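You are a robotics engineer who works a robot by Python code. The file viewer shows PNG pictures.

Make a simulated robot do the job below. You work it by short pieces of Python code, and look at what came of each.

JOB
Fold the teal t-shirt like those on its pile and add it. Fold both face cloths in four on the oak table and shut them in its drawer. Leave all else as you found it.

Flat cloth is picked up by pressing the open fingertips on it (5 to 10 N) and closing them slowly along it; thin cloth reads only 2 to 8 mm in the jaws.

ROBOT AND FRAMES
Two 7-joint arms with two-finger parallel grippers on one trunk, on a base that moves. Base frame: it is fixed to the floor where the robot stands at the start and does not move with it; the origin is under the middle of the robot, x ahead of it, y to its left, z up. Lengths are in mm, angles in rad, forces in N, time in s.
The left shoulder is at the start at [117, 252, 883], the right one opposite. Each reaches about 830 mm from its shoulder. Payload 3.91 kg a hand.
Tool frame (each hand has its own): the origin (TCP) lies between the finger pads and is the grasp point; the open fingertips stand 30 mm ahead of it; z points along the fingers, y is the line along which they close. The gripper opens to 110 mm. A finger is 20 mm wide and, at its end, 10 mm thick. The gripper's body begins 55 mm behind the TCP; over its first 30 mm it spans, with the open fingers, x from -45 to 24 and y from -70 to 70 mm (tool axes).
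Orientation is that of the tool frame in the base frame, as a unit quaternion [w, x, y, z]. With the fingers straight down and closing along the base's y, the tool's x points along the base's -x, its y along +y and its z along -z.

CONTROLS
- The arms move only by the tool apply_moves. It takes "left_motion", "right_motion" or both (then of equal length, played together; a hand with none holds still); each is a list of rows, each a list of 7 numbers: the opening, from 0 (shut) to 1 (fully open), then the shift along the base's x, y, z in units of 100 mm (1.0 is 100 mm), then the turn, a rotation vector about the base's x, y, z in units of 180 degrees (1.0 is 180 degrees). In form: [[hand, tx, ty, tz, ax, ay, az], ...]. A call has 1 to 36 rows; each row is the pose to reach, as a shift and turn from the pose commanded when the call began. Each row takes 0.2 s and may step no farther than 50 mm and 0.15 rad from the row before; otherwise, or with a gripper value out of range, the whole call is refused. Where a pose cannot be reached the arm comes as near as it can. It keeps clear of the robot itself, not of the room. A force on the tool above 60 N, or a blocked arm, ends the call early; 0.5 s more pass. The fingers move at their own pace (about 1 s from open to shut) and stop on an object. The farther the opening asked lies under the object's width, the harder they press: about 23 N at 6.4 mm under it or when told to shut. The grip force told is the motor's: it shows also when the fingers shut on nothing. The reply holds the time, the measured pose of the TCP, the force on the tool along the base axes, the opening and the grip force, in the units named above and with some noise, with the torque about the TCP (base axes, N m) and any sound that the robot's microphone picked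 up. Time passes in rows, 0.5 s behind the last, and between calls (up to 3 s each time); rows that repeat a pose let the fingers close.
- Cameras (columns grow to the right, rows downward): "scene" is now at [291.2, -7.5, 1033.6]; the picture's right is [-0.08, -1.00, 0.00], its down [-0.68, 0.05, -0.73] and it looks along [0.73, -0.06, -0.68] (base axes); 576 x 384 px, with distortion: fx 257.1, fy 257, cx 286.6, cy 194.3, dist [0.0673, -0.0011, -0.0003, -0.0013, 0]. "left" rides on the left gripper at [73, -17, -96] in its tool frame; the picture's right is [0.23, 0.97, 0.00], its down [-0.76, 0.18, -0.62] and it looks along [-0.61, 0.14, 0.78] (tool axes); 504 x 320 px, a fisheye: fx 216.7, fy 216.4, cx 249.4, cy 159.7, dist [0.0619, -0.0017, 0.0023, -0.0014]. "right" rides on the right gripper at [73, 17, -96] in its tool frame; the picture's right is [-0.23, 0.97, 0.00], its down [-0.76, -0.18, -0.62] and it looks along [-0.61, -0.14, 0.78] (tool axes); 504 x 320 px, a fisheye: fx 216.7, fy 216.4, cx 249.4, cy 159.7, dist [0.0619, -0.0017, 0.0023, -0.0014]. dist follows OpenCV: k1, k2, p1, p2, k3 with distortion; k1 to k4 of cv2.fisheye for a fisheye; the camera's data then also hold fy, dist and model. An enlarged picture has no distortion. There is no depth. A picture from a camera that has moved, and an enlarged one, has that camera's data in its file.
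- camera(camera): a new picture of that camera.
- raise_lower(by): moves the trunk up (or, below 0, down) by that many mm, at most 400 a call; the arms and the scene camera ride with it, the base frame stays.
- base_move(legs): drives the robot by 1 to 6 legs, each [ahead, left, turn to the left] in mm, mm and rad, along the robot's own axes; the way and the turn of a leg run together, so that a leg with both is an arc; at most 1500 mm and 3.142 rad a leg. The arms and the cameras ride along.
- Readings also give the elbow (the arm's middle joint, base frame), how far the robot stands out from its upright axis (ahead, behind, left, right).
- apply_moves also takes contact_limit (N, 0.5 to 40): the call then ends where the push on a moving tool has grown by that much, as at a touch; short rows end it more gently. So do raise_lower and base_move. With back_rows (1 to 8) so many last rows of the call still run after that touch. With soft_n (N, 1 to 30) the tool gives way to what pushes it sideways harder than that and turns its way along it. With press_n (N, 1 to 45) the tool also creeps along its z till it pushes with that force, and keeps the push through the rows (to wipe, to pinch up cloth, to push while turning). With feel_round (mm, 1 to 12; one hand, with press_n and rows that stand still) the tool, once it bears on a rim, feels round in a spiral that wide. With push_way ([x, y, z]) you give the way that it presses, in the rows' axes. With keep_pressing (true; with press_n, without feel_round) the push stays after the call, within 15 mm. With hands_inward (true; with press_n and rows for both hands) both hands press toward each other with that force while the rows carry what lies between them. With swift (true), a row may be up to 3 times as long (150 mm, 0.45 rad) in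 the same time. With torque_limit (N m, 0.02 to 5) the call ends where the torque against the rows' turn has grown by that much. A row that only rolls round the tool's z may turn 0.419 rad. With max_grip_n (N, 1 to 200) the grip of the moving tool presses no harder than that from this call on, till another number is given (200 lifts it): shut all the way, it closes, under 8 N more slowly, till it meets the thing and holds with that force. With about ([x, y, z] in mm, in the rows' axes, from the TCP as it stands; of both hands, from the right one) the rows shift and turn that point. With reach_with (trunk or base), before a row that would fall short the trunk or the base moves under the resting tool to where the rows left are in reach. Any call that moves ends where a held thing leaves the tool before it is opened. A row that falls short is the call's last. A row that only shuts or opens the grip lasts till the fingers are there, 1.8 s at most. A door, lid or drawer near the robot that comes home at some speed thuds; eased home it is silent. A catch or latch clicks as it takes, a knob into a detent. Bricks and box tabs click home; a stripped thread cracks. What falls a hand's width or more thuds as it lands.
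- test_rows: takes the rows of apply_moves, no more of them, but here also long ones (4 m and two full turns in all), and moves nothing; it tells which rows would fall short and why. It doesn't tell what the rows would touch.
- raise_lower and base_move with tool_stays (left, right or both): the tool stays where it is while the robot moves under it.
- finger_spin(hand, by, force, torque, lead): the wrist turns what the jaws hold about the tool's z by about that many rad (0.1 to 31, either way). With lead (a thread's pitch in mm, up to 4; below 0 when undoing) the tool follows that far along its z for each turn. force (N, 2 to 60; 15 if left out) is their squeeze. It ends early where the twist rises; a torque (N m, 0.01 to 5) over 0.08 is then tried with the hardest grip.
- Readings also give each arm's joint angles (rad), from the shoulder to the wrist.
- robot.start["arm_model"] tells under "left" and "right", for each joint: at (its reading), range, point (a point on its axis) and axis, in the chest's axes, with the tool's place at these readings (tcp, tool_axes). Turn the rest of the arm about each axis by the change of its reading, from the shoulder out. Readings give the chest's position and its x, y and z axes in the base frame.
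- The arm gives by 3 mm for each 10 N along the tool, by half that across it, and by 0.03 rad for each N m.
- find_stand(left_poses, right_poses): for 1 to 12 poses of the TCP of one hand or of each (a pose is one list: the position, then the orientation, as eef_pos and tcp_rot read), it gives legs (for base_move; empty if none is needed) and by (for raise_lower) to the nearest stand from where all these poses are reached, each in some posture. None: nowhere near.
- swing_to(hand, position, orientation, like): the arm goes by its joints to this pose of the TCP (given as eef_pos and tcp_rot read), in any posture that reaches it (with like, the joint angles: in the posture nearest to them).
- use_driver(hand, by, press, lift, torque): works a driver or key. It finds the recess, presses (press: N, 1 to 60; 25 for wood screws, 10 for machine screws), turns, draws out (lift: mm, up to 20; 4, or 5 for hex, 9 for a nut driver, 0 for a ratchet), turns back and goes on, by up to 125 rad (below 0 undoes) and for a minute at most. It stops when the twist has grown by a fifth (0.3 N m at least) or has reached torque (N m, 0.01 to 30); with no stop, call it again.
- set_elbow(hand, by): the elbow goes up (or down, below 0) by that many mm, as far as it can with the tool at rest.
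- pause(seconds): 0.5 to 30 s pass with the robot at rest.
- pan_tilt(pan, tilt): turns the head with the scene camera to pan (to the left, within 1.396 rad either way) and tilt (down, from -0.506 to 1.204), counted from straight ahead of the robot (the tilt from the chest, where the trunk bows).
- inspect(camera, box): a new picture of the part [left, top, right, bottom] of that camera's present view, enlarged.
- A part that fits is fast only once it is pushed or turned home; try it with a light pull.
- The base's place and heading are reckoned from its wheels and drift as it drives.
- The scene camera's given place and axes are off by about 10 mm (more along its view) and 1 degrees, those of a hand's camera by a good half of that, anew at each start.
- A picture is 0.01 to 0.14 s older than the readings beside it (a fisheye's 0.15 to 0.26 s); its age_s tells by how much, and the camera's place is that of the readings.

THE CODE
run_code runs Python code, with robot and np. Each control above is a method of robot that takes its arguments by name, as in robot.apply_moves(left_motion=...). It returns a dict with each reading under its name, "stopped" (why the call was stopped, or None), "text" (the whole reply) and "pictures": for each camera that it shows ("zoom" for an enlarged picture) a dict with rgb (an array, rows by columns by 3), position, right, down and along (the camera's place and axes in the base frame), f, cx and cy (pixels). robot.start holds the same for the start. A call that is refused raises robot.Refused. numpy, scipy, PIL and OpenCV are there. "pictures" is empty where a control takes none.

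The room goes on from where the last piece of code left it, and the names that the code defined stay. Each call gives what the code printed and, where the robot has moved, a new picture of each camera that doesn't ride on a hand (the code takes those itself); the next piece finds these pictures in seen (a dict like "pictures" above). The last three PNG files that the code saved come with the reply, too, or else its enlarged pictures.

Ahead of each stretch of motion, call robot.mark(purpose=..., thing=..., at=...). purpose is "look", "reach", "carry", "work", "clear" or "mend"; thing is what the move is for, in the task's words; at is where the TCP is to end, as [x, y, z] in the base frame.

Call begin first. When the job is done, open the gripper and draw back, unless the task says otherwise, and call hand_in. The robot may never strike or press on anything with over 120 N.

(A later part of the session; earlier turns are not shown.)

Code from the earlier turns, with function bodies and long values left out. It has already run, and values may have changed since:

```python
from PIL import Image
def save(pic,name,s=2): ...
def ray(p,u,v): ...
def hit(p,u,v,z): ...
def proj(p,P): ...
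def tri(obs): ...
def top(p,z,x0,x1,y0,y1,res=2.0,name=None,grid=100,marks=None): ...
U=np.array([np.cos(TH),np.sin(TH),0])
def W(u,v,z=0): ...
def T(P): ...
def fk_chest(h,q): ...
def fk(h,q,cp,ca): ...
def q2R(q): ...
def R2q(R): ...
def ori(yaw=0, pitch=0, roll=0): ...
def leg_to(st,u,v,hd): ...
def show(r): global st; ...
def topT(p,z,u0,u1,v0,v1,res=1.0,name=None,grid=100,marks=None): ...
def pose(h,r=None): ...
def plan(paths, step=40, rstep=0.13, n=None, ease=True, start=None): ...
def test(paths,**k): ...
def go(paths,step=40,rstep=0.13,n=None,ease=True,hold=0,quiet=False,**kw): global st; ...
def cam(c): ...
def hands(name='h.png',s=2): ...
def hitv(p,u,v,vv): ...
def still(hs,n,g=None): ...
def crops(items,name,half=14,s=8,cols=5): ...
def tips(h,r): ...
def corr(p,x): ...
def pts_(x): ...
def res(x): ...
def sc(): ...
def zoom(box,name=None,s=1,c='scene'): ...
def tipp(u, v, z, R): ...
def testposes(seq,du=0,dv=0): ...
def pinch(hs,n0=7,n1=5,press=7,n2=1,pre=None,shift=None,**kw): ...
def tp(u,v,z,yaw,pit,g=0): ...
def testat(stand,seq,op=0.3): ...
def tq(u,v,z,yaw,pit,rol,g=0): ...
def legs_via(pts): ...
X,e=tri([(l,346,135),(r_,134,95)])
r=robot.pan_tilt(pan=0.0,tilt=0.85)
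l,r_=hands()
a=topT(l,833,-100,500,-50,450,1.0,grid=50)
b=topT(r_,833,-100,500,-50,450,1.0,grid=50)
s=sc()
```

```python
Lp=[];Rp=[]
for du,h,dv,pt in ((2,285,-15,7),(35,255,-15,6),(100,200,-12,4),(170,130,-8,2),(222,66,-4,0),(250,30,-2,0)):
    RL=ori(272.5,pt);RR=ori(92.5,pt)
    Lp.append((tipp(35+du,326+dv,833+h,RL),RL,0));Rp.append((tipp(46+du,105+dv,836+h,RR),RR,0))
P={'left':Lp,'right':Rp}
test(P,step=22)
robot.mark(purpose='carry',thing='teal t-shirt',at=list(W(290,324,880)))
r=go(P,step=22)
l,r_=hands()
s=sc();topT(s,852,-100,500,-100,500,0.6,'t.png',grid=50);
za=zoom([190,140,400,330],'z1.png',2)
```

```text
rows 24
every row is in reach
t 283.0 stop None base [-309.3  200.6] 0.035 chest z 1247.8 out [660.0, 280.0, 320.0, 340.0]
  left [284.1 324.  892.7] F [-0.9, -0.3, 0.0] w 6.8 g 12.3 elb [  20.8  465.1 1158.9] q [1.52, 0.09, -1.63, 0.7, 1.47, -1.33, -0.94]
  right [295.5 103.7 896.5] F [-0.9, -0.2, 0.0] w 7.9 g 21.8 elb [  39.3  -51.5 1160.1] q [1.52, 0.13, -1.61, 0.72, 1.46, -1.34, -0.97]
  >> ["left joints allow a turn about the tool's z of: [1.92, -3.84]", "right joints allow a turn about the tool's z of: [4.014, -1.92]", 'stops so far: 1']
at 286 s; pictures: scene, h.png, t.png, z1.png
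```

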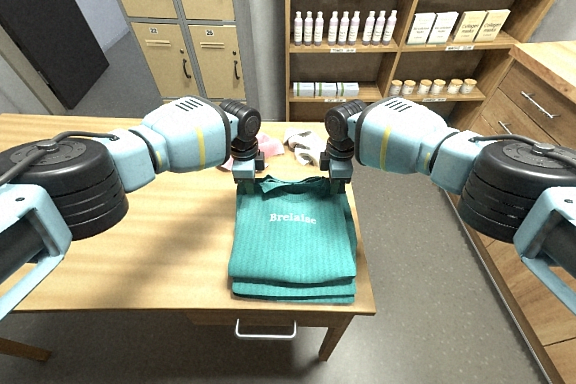

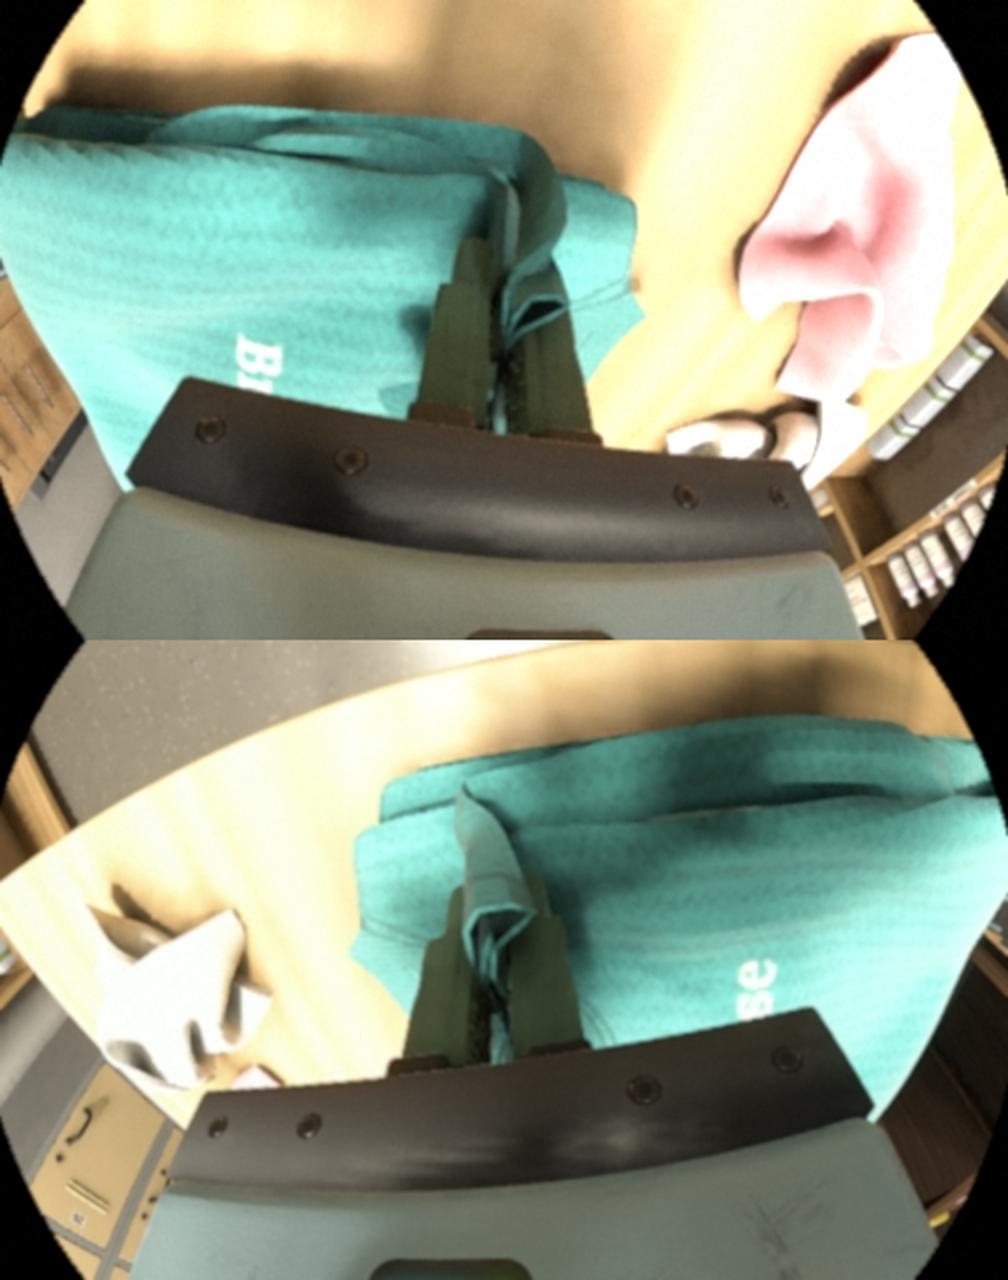

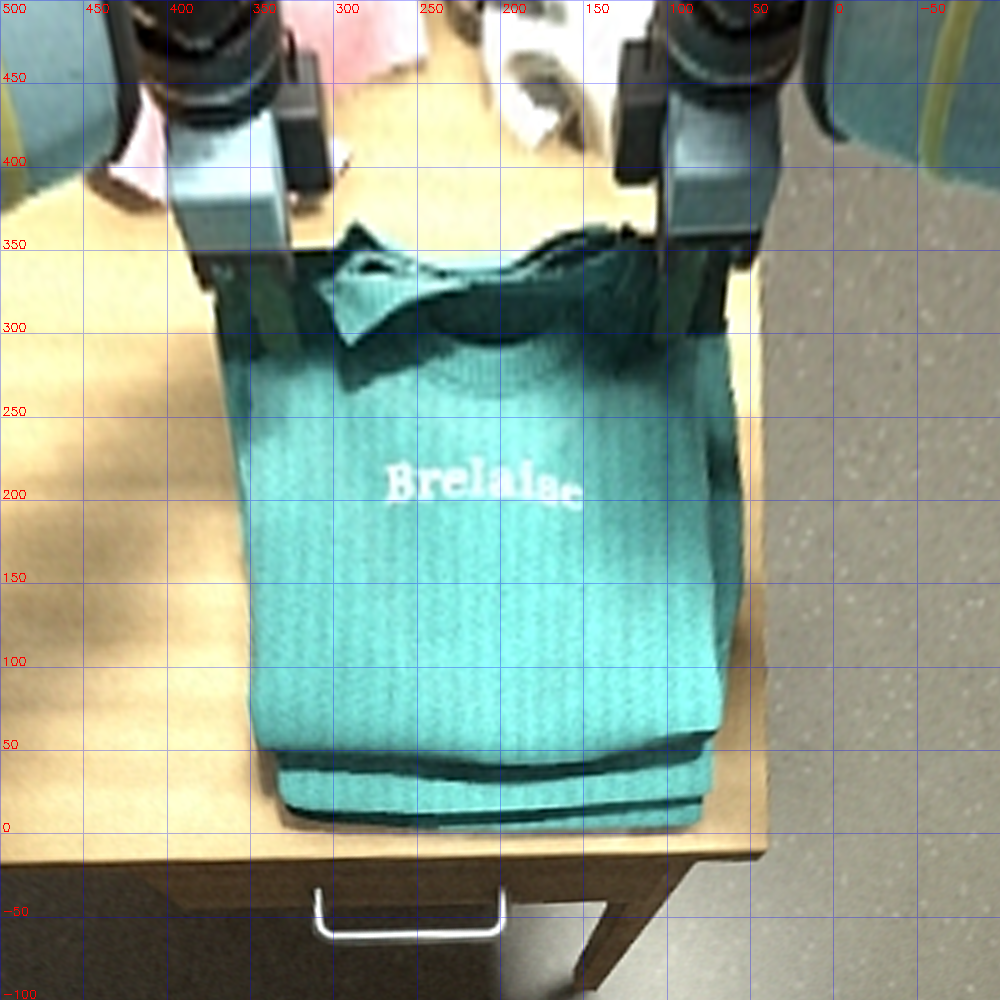

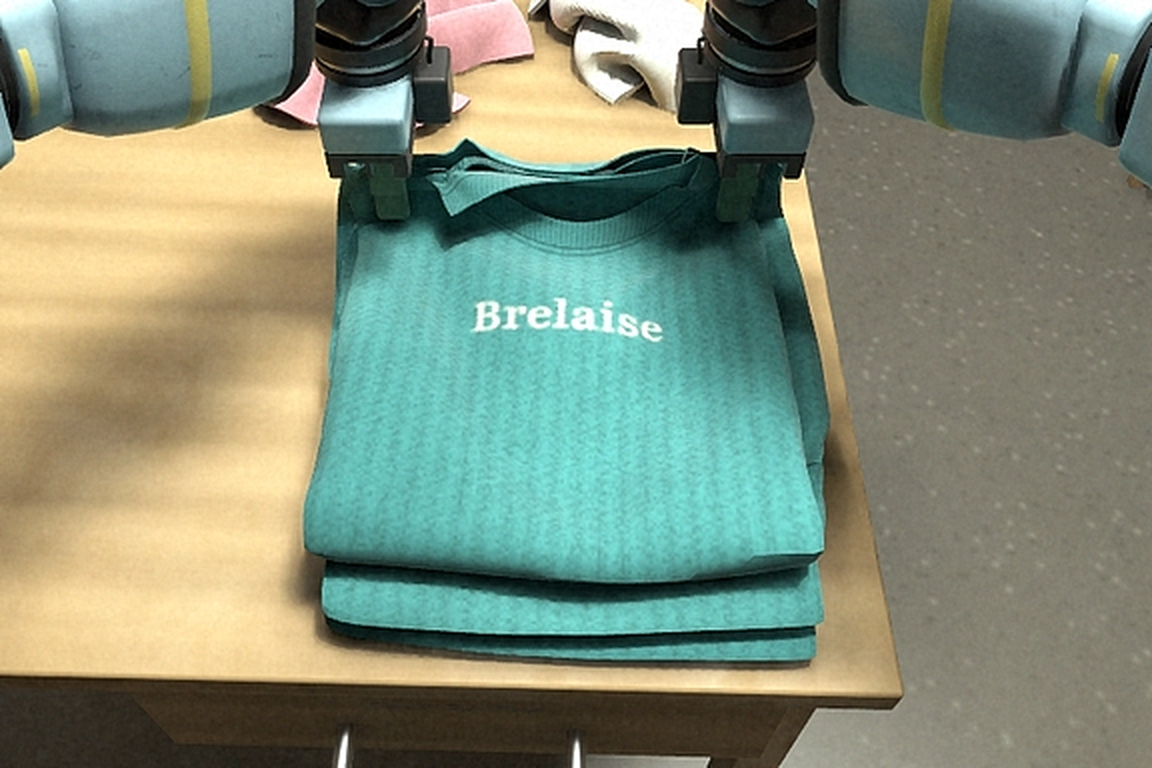

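```python
def tw(h,u,v,z,pt,g):
    R=ori(272.5 if h=='left' else 92.5,pt);return (tipp(u,v,z,R),R,g)
robot.mark(purpose='clear',thing='teal t-shirt',at=list(W(330,324,940)))
r=go({'left':[tw('left',289,324,857,0,0)],'right':[tw('right',299,104,860,0,0)]},n=2,ease=False,quiet=True)
r=go({'left':[tw('left',297,324,857,2,34)],'right':[tw('right',307,104,860,2,34)]},n=2,ease=False,quiet=True)
P={'left':[tw('left',325,325,858,8,34),tw('left',358,326,860,15,34),tw('left',350,345,920,15,34)],'right':[tw('right',335,105,861,8,34),tw('right',368,106,863,15,34),tw('right',360,85,923,15,34)]}
test(P,step=16);r=go(P,step=16)
l,r_=hands()
s=sc();topT(s,852,-100,500,-100,500,0.6,'t.png',grid=50);
za=zoom([190,140,400,330],'z1.png',2)
```

```text
rows 9
every row is in reach
t 290.5 stop None base [-309.3  200.6] 0.035 chest z 1247.3 out [700.0, 280.0, 350.0, 360.0]
  left [341.7 345.2 948.8] F [-0.3, 0.5, -0.2] w 33.9 g 0.0 elb [  25.9  489.1 1191. ] q [1.63, 0.16, -1.67, 0.78, 1.39, -1.17, -0.88]
  right [352.   85.1 951.4] F [-0.1, -0.2, -0.6] w 34.1 g 0.0 elb [  45.5  -75.9 1190.9] q [1.63, 0.21, -1.66, 0.82, 1.36, -1.18, -0.9]
  >> ["left joints allow a turn about the tool's z of: [2.094, -3.84]", "right joints allow a turn about the tool's z of: [4.014, -2.094]", 'stops so far: 1']
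at 290 s; pictures: scene, h.png, t.png, z1.png
```

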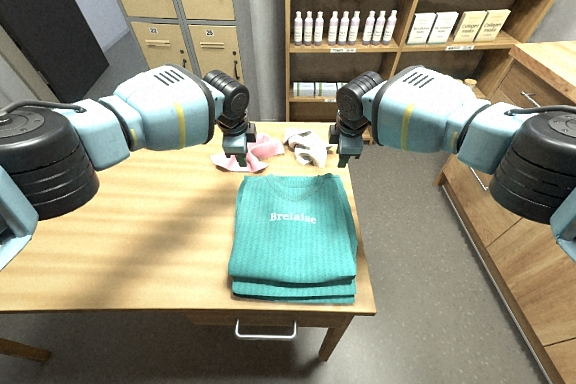

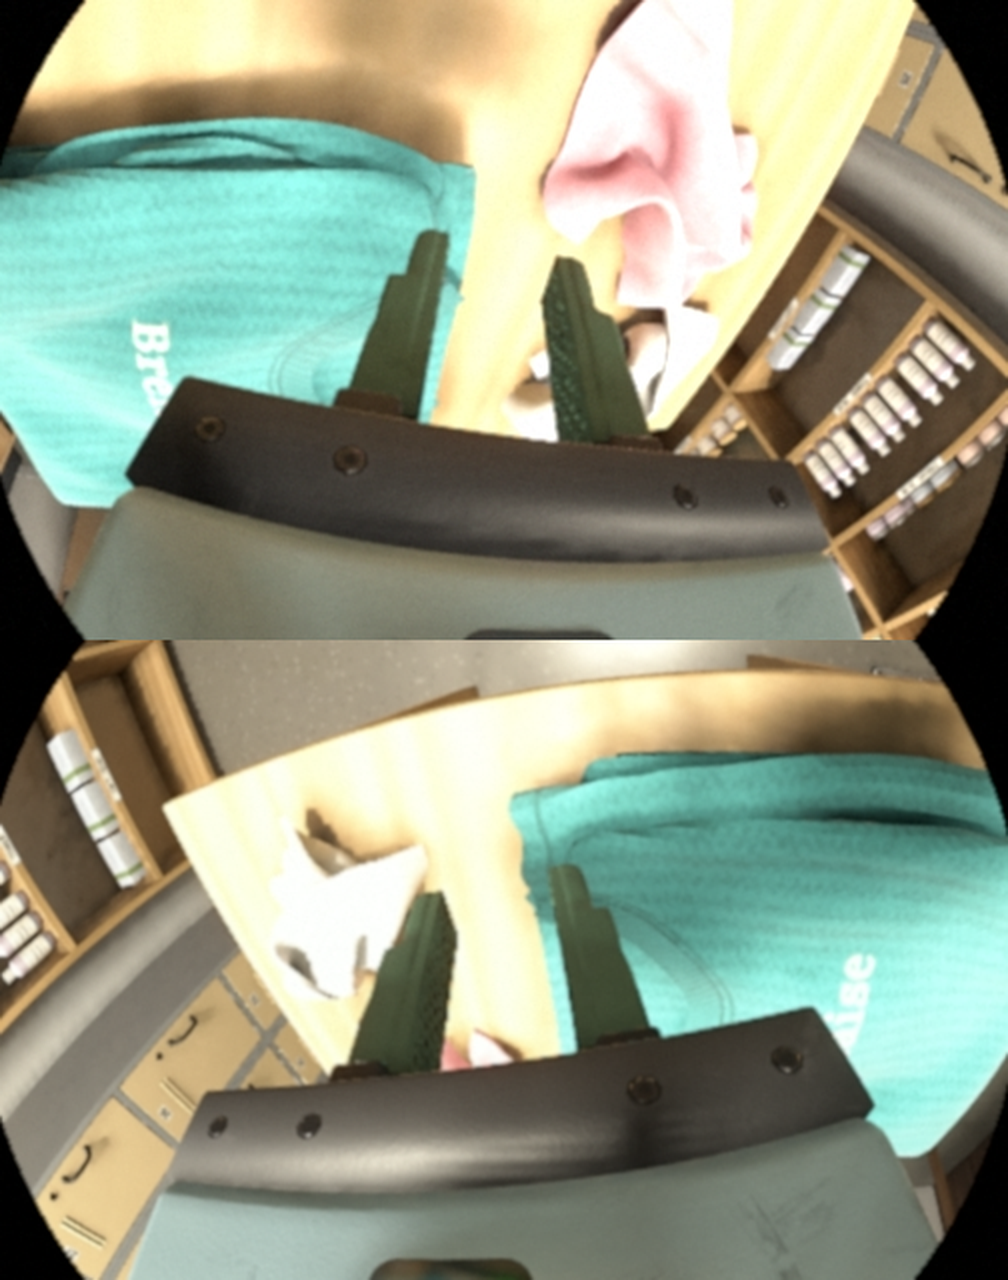

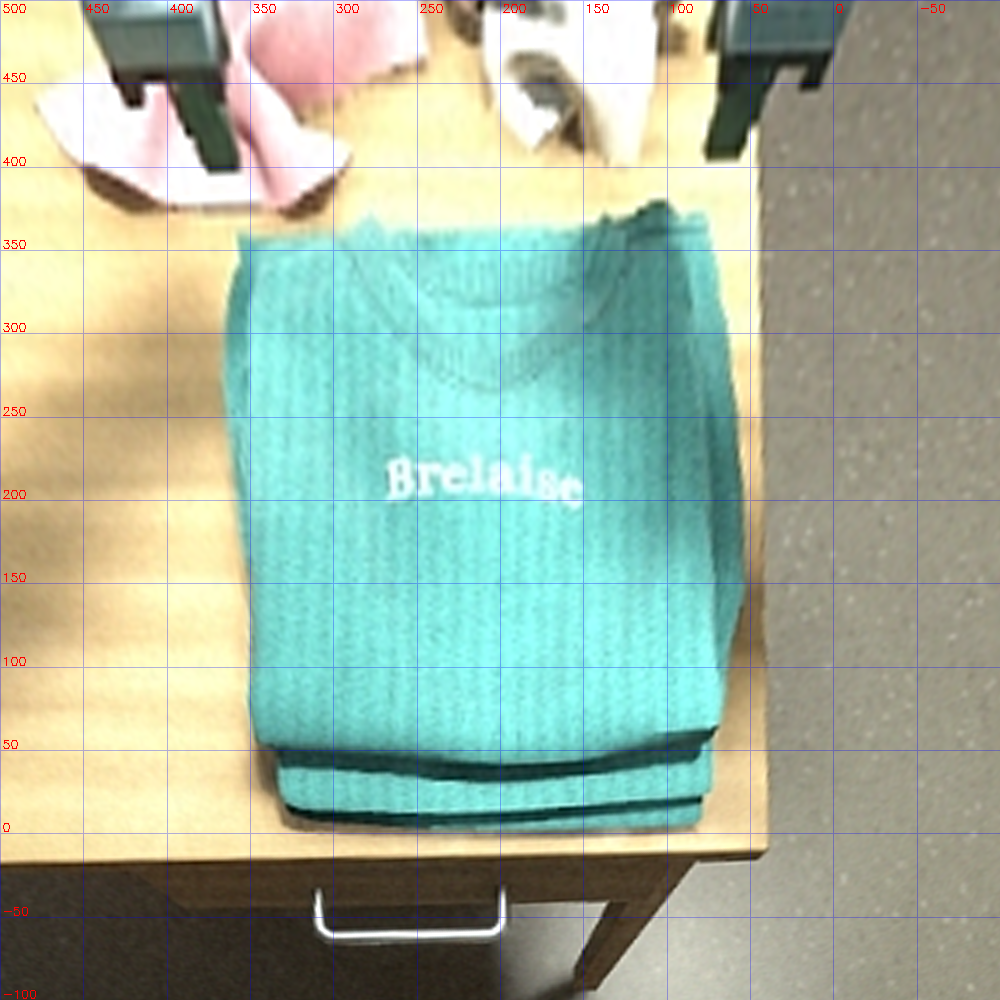

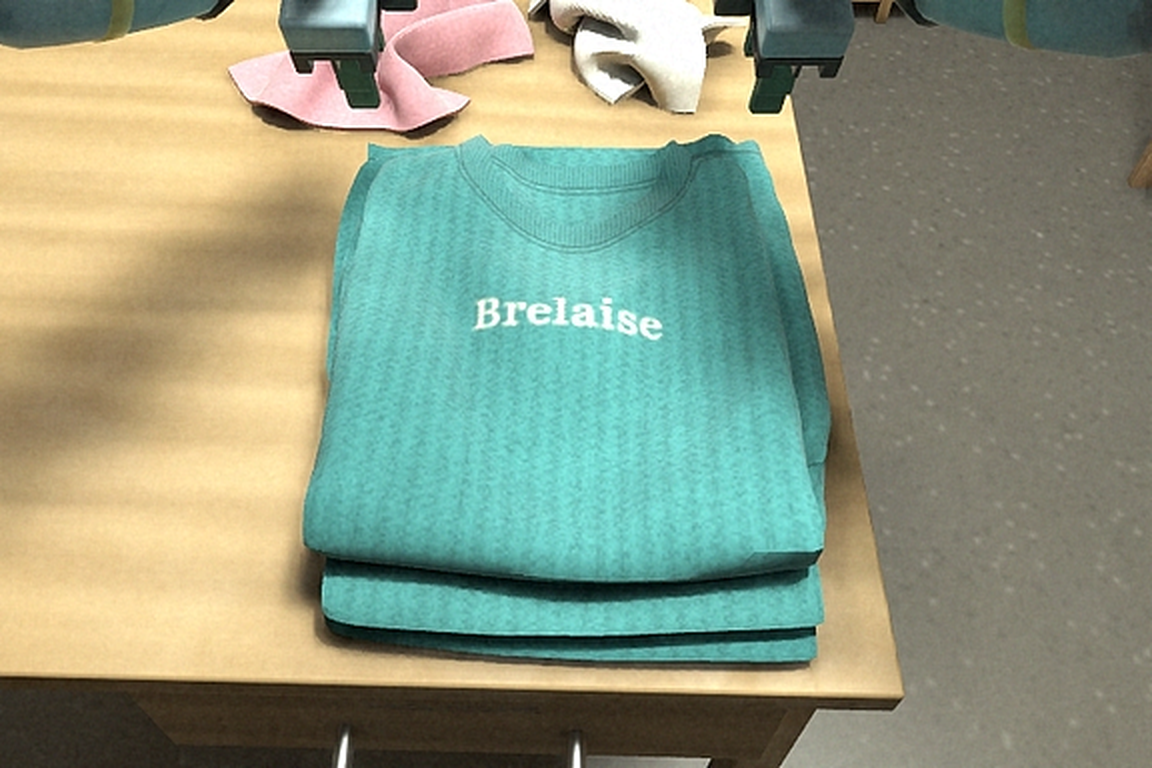

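```python
zP=zoom([205,120,300,185],'z1.png',2)
zW=zoom([270,115,350,175],'z2.png',2)
zl=zoom([250,0,400,190],c='left');zr=zoom([110,60,250,200],c='right')
Image.fromarray(np.hstack([zl['rgb'],zr['rgb']])).resize((1512,756),Image.LANCZOS).save('z3.png')
```

```text
at 290 s; pictures: z1.png, z2.png, z3.png
```

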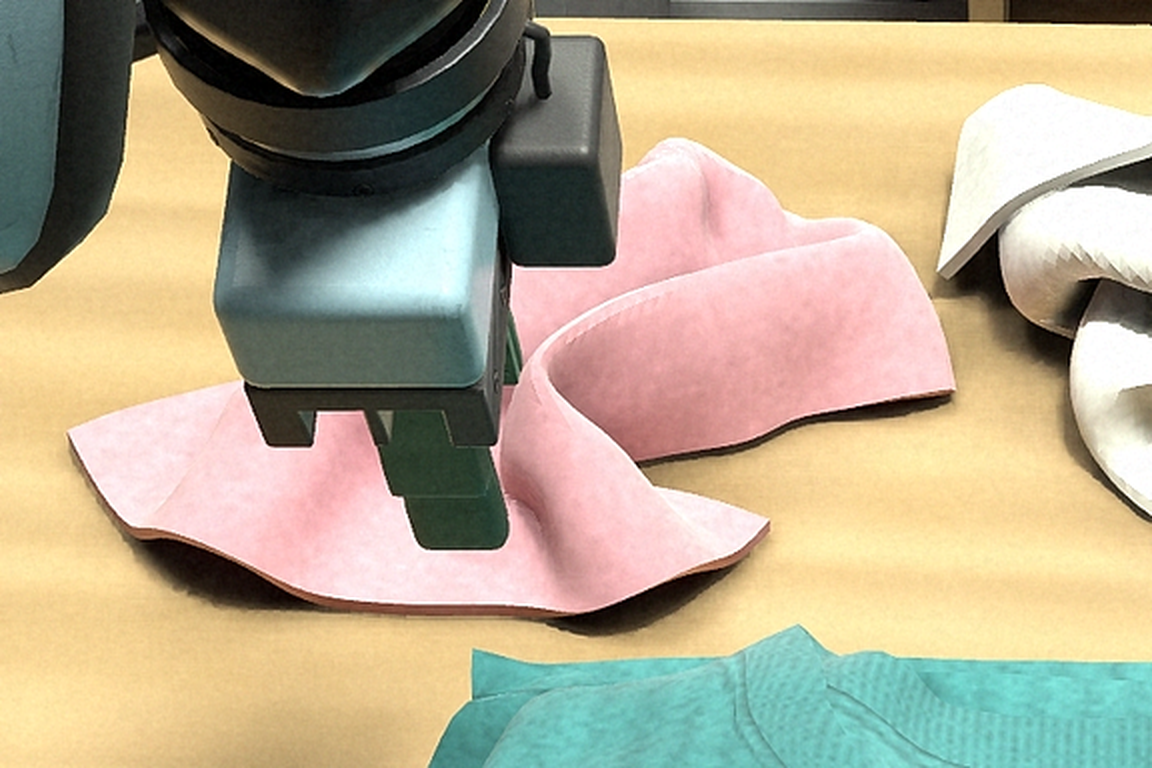

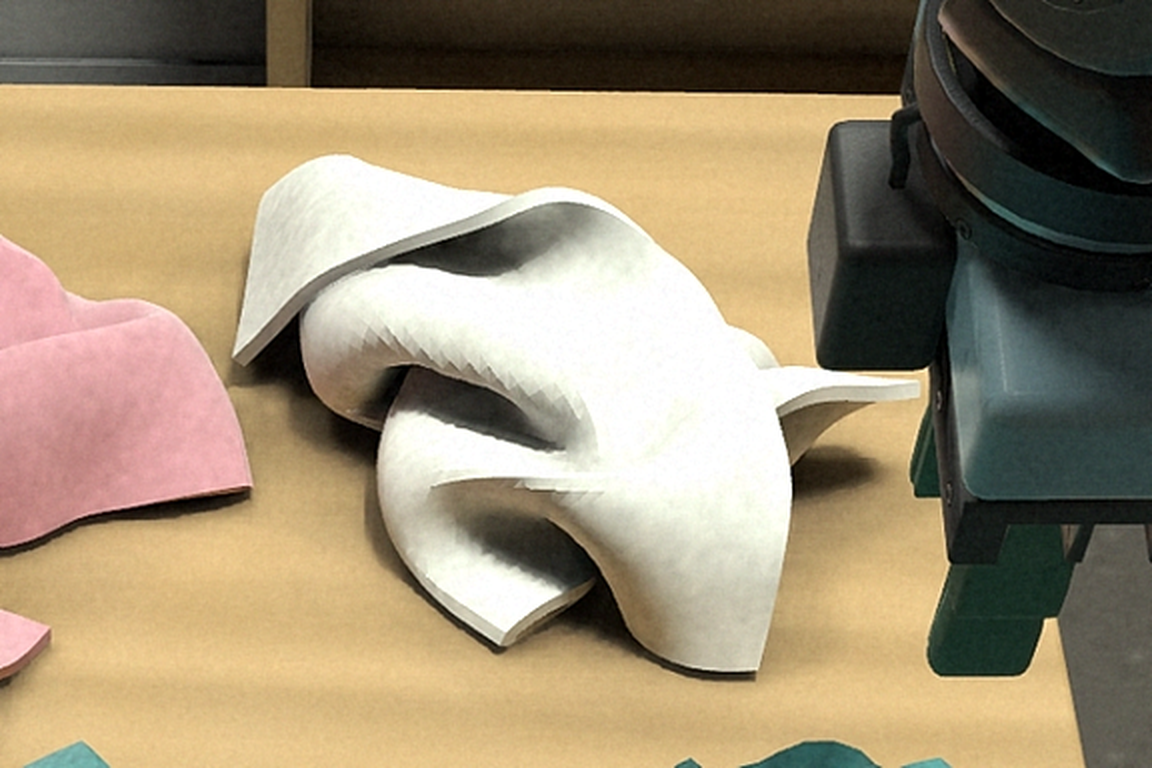

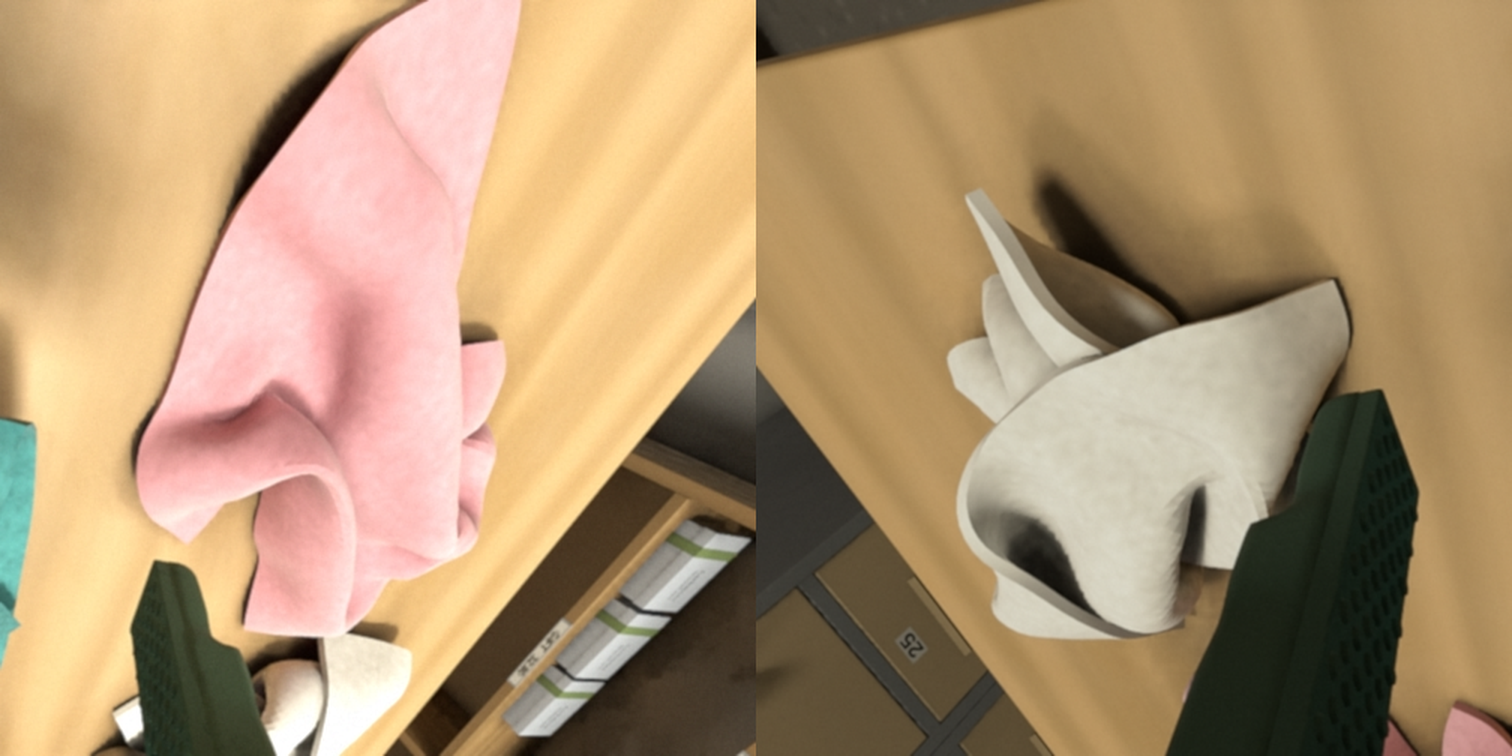

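```python
for n,a,b in (('P2',(770,522),(192,542)),('P3',(955,392),(245,630))):
    X,e=tri([(zP,a[0]/2,a[1]/2),(zl,b[0]/1.5,b[1]/1.5)]);print(n,T(X),e)
print('P1',T(hit(zP,34,217,810)),'P4',T(hit(zl,502/1.5,340/1.5,806)))
for n,a,b in (('W3',(757,670),(1335,280)),('W4',(918,385),(975,190)),('W1',(235,360),(1183,622))):
    X,e=tri([(zW,a[0]/2,a[1]/2),(zr,(b[0]-756)/1.5,b[1]/1.5)]);print(n,T(X),e)
print('W2',T(hit(zW,251,322,804)))
```

```text
P2 [460.7 294.1 802.8] [array([-1. ,  2.1]), array([1.3, 1.4])]
P3 [518.4 244.  802.8] [array([-0.7,  3. ]), array([1.7, 1.4])]
P1 [484.1 498.6 810. ] P4 [559.6 408.4 806. ]
W3 [448.8 111.2 808.6] [array([-0.4, -0.8]), array([ 0.6, -0.8])]
W4 [525.1  67.8 839.5] [array([0.3, 1.3]), array([-1.5,  1.1])]
W1 [563.7 250.2 812. ] [array([0.1, 1.5]), array([-1.2,  0.8])]
W2 [460.5 175.9 804. ]
at 290 s; pictures: none, as the robot has not moved
```

```python
robot.mark(purpose='reach',thing='pink face cloth',at=list(W(478,465,890)))
r=robot.base_move(legs=legs_via([(-175,395,2)]));show(r)
r=robot.raise_lower(by=-100,tool_stays='both');show(r)
P={'left':[((474,468,895),ori(270),44)],'right':[((455,322,895),ori(90),44)]}
test(P)
```

```text
t 293.1 stop None base [-177.5  391.1] 0.037 chest z 1247.1 out [700.0, 280.0, 350.0, 360.0]
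  left [476.8 535.2 948.2] F [0.0, 0.8, 0.0] w 33.9 g 0.2 elb [ 160.7  678.2 1190.8] q [1.63, 0.16, -1.67, 0.78, 1.39, -1.17, -0.88]
  right [487.  274.9 951.7] F [0.1, -0.2, -0.8] w 34.1 g 0.2 elb [ 180.5  112.9 1191.1] q [1.63, 0.21, -1.65, 0.82, 1.36, -1.18, -0.9]
  >> ['stops so far: 1']
t 295.3 stop None base [-177.4  391.3] 0.037 chest z 1141.2 out [700.0, 290.0, 400.0, 420.0]
  left [476.6 534.7 949.4] F [-0.1, 0.6, -0.2] w 33.9 g 0.0 elb [ 199.1  741.7 1135. ] q [2.06, 0.34, -1.58, 1.22, 1.38, -1.39, -0.67]
  right [487.2 274.3 952.8] F [0.3, -0.2, -0.9] w 34.1 g 0.1 elb [ 218.9   56.  1131. ] q [2.04, 0.39, -1.55, 1.24, 1.35, -1.42, -0.71]
  >> ['stops so far: 1']
rows 3
every row is in reach
at 295 s; pictures: scene
```

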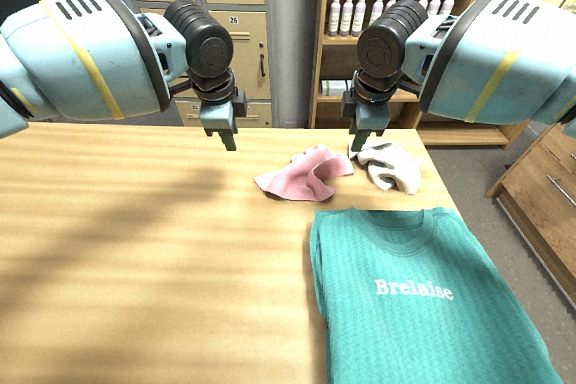

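```python
l,r_=hands()
zP=zoom([245,130,365,210],'z1.png',2)
a=topT(l,806,380,660,200,540,0.6,grid=50);b=topT(r_,806,380,660,200,540,0.6,grid=50);c=topT(zP,806,380,660,200,540,0.6,grid=50)
Image.fromarray(np.vstack([np.hstack([a,b]),np.hstack([c,c*0])])).save('t2.png')
```

```text
at 295 s; pictures: h.png, z1.png, t2.png
```

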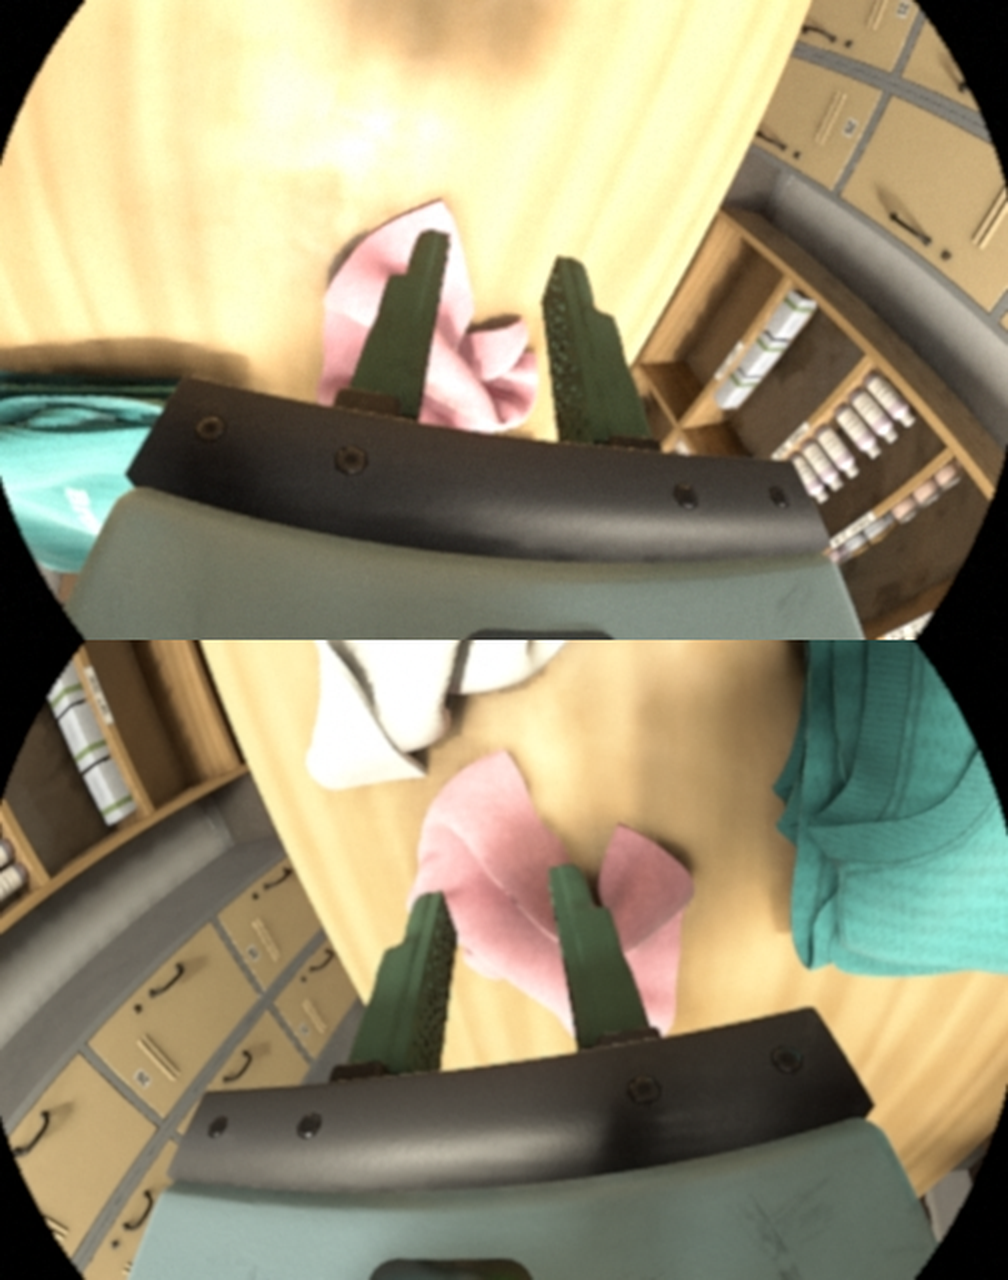

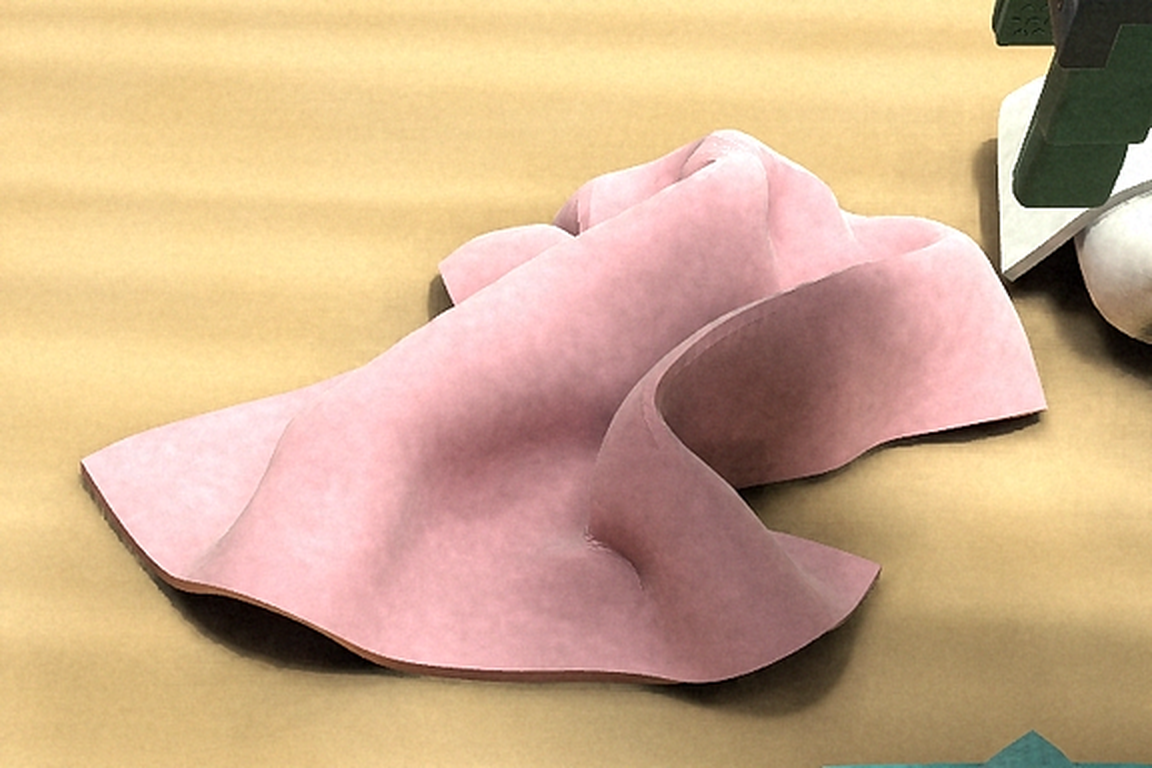

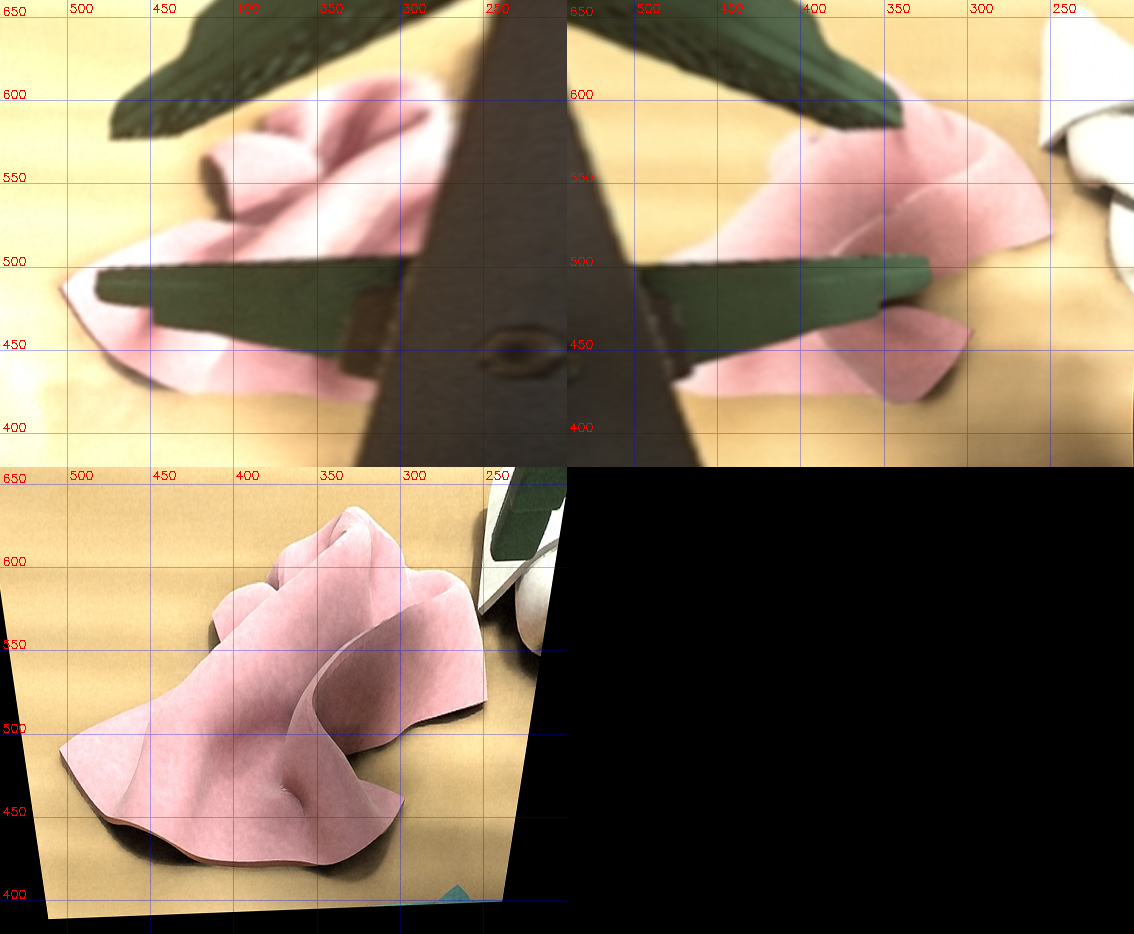

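```python
P={'left':[((481,480,885),ori(258),40),((481,477,838),ori(257),40)],'right':[((456,322,888),ori(102),40),((455,324,842),ori(103),40)]}
test(P,step=28)
robot.mark(purpose='reach',thing='pink face cloth',at=list(W(481,477,830)))
r=go(P,step=28)
zl=zoom([170,70,340,200],c='left');zr=zoom([160,70,330,200],c='right')
a=np.hstack([zl['rgb'],zr['rgb']])
robot.mark(purpose='work',thing='pink face cloth',at=list(W(481,477,830)))
r=pinch(['left','right'],n0=8,n1=6,n2=2)
zl=zoom([170,70,340,200],c='left');zr=zoom([160,70,330,200],c='right')
Image.fromarray(np.vstack([a,np.hstack([zl['rgb'],zr['rgb']])])).save('z1.png')
```

```text
rows 6
every row is in reach
t 297.0 stop None base [-177.4  391.3] 0.037 chest z 1141.5 out [720.0, 290.0, 310.0, 350.0]
  left [480.5 477.5 837.1] F [-0.3, 0.1, -0.4] w 39.8 g 0.2 elb [ 205.   607.2 1073.9] q [1.87, -0.06, -1.57, 0.51, 1.47, -1.43, -1.26]
  right [454.7 324.3 840.9] F [-0.3, -0.4, -0.2] w 40.0 g 0.0 elb [ 225.4  122.7 1075.1] q [1.87, 0.18, -1.58, 0.96, 1.46, -1.44, -0.98]
  >> ["left joints allow a turn about the tool's z of: [1.745, -4.189]", "right joints allow a turn about the tool's z of: [4.014, -1.92]", 'stops so far: 1']
t 306.7 stop None base [-177.4  391.3] 0.037 chest z 1141.3 out [720.0, 290.0, 310.0, 350.0]
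  left [481.2 477.1 827.8] F [-1.0, 0.3, 6.8] w 4.0 g 23.2 elb [ 203.3  598.5 1069.2] q [1.85, -0.09, -1.55, 0.44, 1.46, -1.41, -1.3]
  right [454.3 325.1 833.3] F [0.1, 0.2, 7.0] w 7.0 g 6.7 elb [ 225.   124.8 1069.9] q [1.86, 0.18, -1.58, 0.95, 1.44, -1.43, -0.98]
  >> ["left joints allow a turn about the tool's z of: [1.745, -4.189]", "right joints allow a turn about the tool's z of: [4.014, -1.92]", 'stops so far: 1']
at 307 s; pictures: scene, z1.png
```

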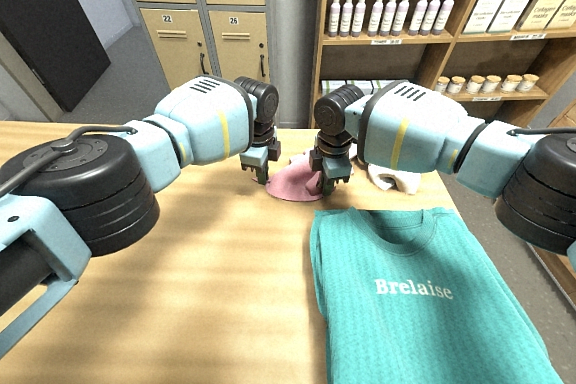

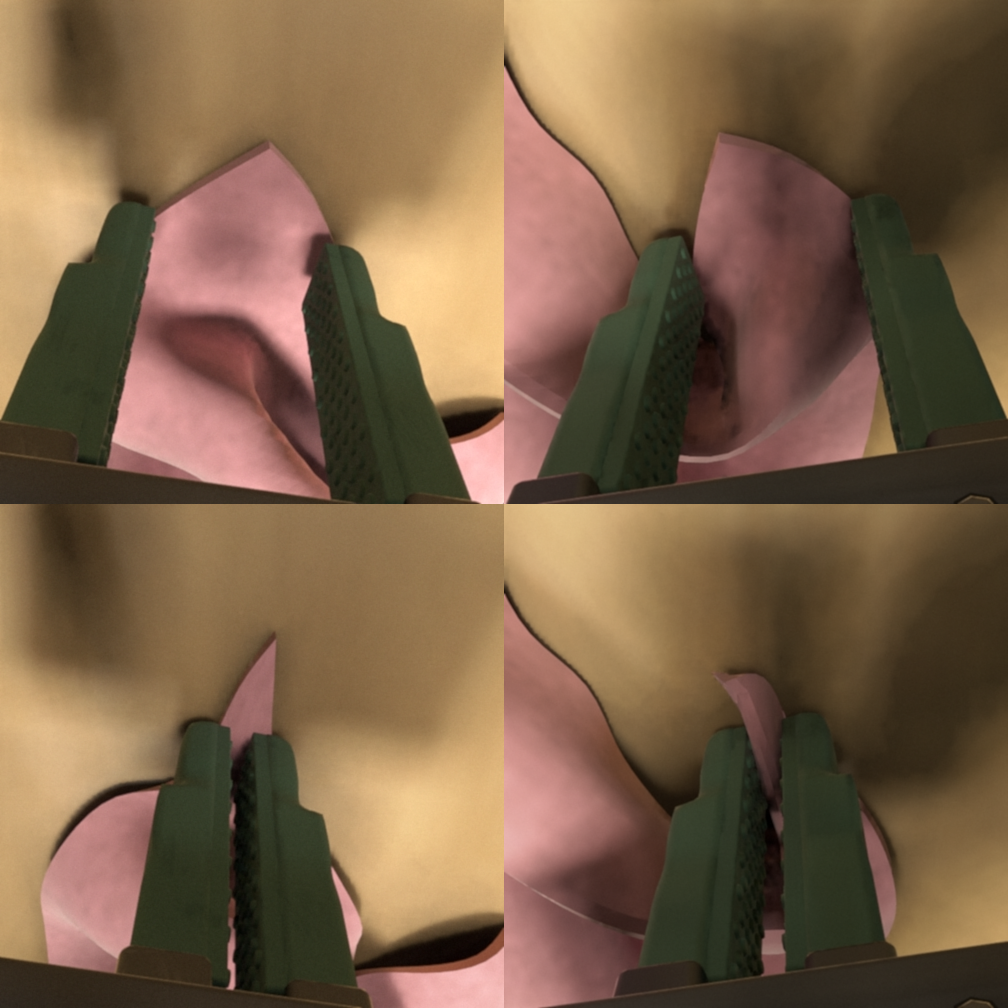

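```python
P={'left':[((478,520,920),ori(262),0),((450,620,1030),ori(270),0),((400,690,1110),ori(270),0)],'right':[((462,350,925),ori(98),0),((447,430,1035),ori(90),0),((400,490,1114),ori(90),0)]}
test(P,step=30)
robot.mark(purpose='carry',thing='pink face cloth',at=list(W(400,690,1110)))
r=go(P,step=30)
l,r_=hands()
```

```text
rows 15
right hand would fall short: row 12, 13, 14, 15 (row 12: the arm would meet the robot's body; short by 6.0 mm and 0.0 rad; no clear posture reaches the last pose from here; it does with the base 100.0 mm ahead and 0.0 to the left; with reach_with the robot looks for a place from which the rows are in reach)
t 309.8 stop None base [-177.3  391.2] 0.037 chest z 1140.8 out [670.0, 290.0, 470.0, 320.0]
  left [ 429.   657.5 1067.9] F [0.2, -0.1, -0.5] w 3.5 g 23.0 elb [ 169.7  803.5 1181. ] q [2.2, 0.55, -1.43, 1.18, 1.61, -1.83, -0.96]
  right [ 431.2  457.5 1067.8] F [0.0, -0.8, -0.8] w 6.6 g 5.2 elb [ 203.7  258.6 1194. ] q [2.23, -0.23, -1.41, 0.54, 1.56, -1.78, -0.75]
  >> ["right hand out of reach, approached as far as the arm can: row 12 (row 12: the arm would meet the robot's body; short by 6.0 mm and 0.0 rad)", "left joints allow a turn about the tool's z of: [1.92, -3.84]", "right joints allow a turn about the tool's z of: [0.0, -2.269]", 'stops so far: 1']
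at 311 s; pictures: scene, h.png
```

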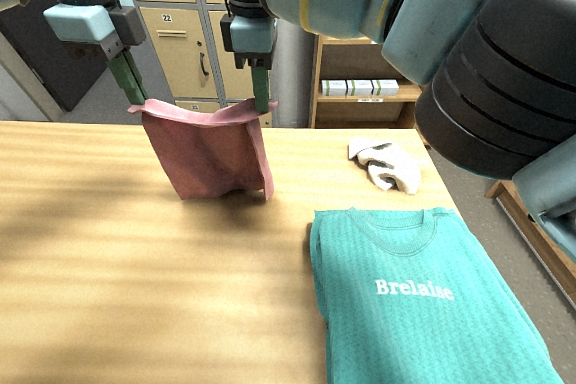

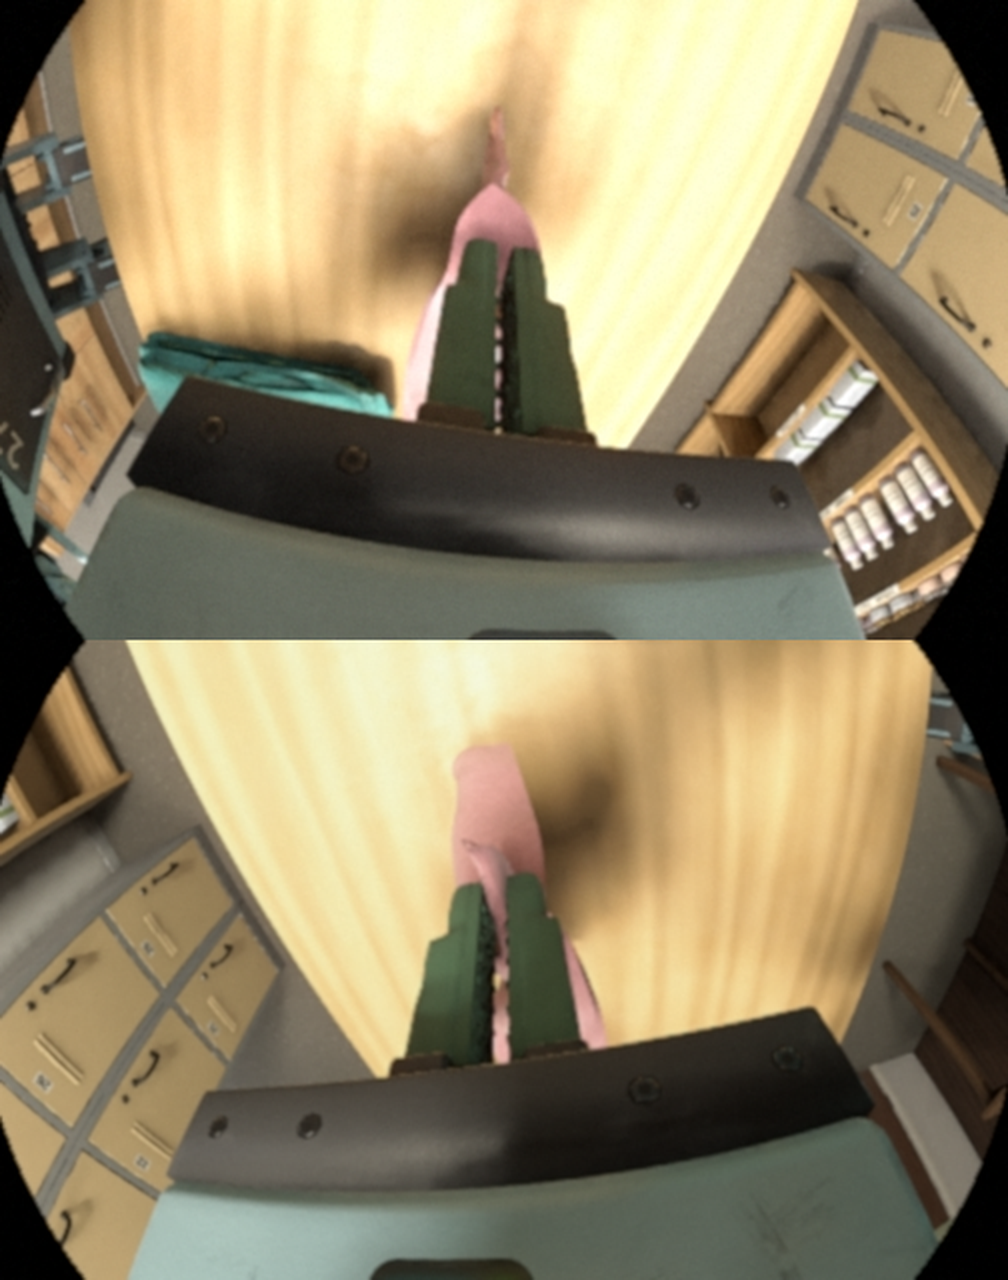

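```python
_go=go
def go(paths,check=True,**kw):
    if check:
        o=plan(paths,kw.get('step',40),kw.get('rstep',0.13),kw.get('n'),kw.get('ease',True))
        t=robot.test_rows(**{h+'_motion':v for h,v in o.items()})['text']
        if 'every row is in reach' not in t: raise RuntimeError(t)
    return _go(paths,**kw)
za=zoom([110,80,300,210],'z1.png',2);s=sc()
def hitu(p,u,v,uu):
    d=ray(p,u,v);o=np.array(p['position']);return T(o+d*(uu-T(o)[0])/(d@U))
for px in ((128,110),(277,102),(181,199),(266,201)): print(hitu(s,*px,430))
X,e=tri([(s,181,199),(l,248.5,54)]);print(T(X),e)
```

```text
[ 430.   687.4 1024.8]
[ 430.   433.2 1048.9]
[430.  673.9 788.3]
[430.  467.9 790.1]
[423.9 665.5 799.4] [array([ 1.3, -0.9]), array([-1.1, -1.9])]
at 314 s; pictures: z1.png
```

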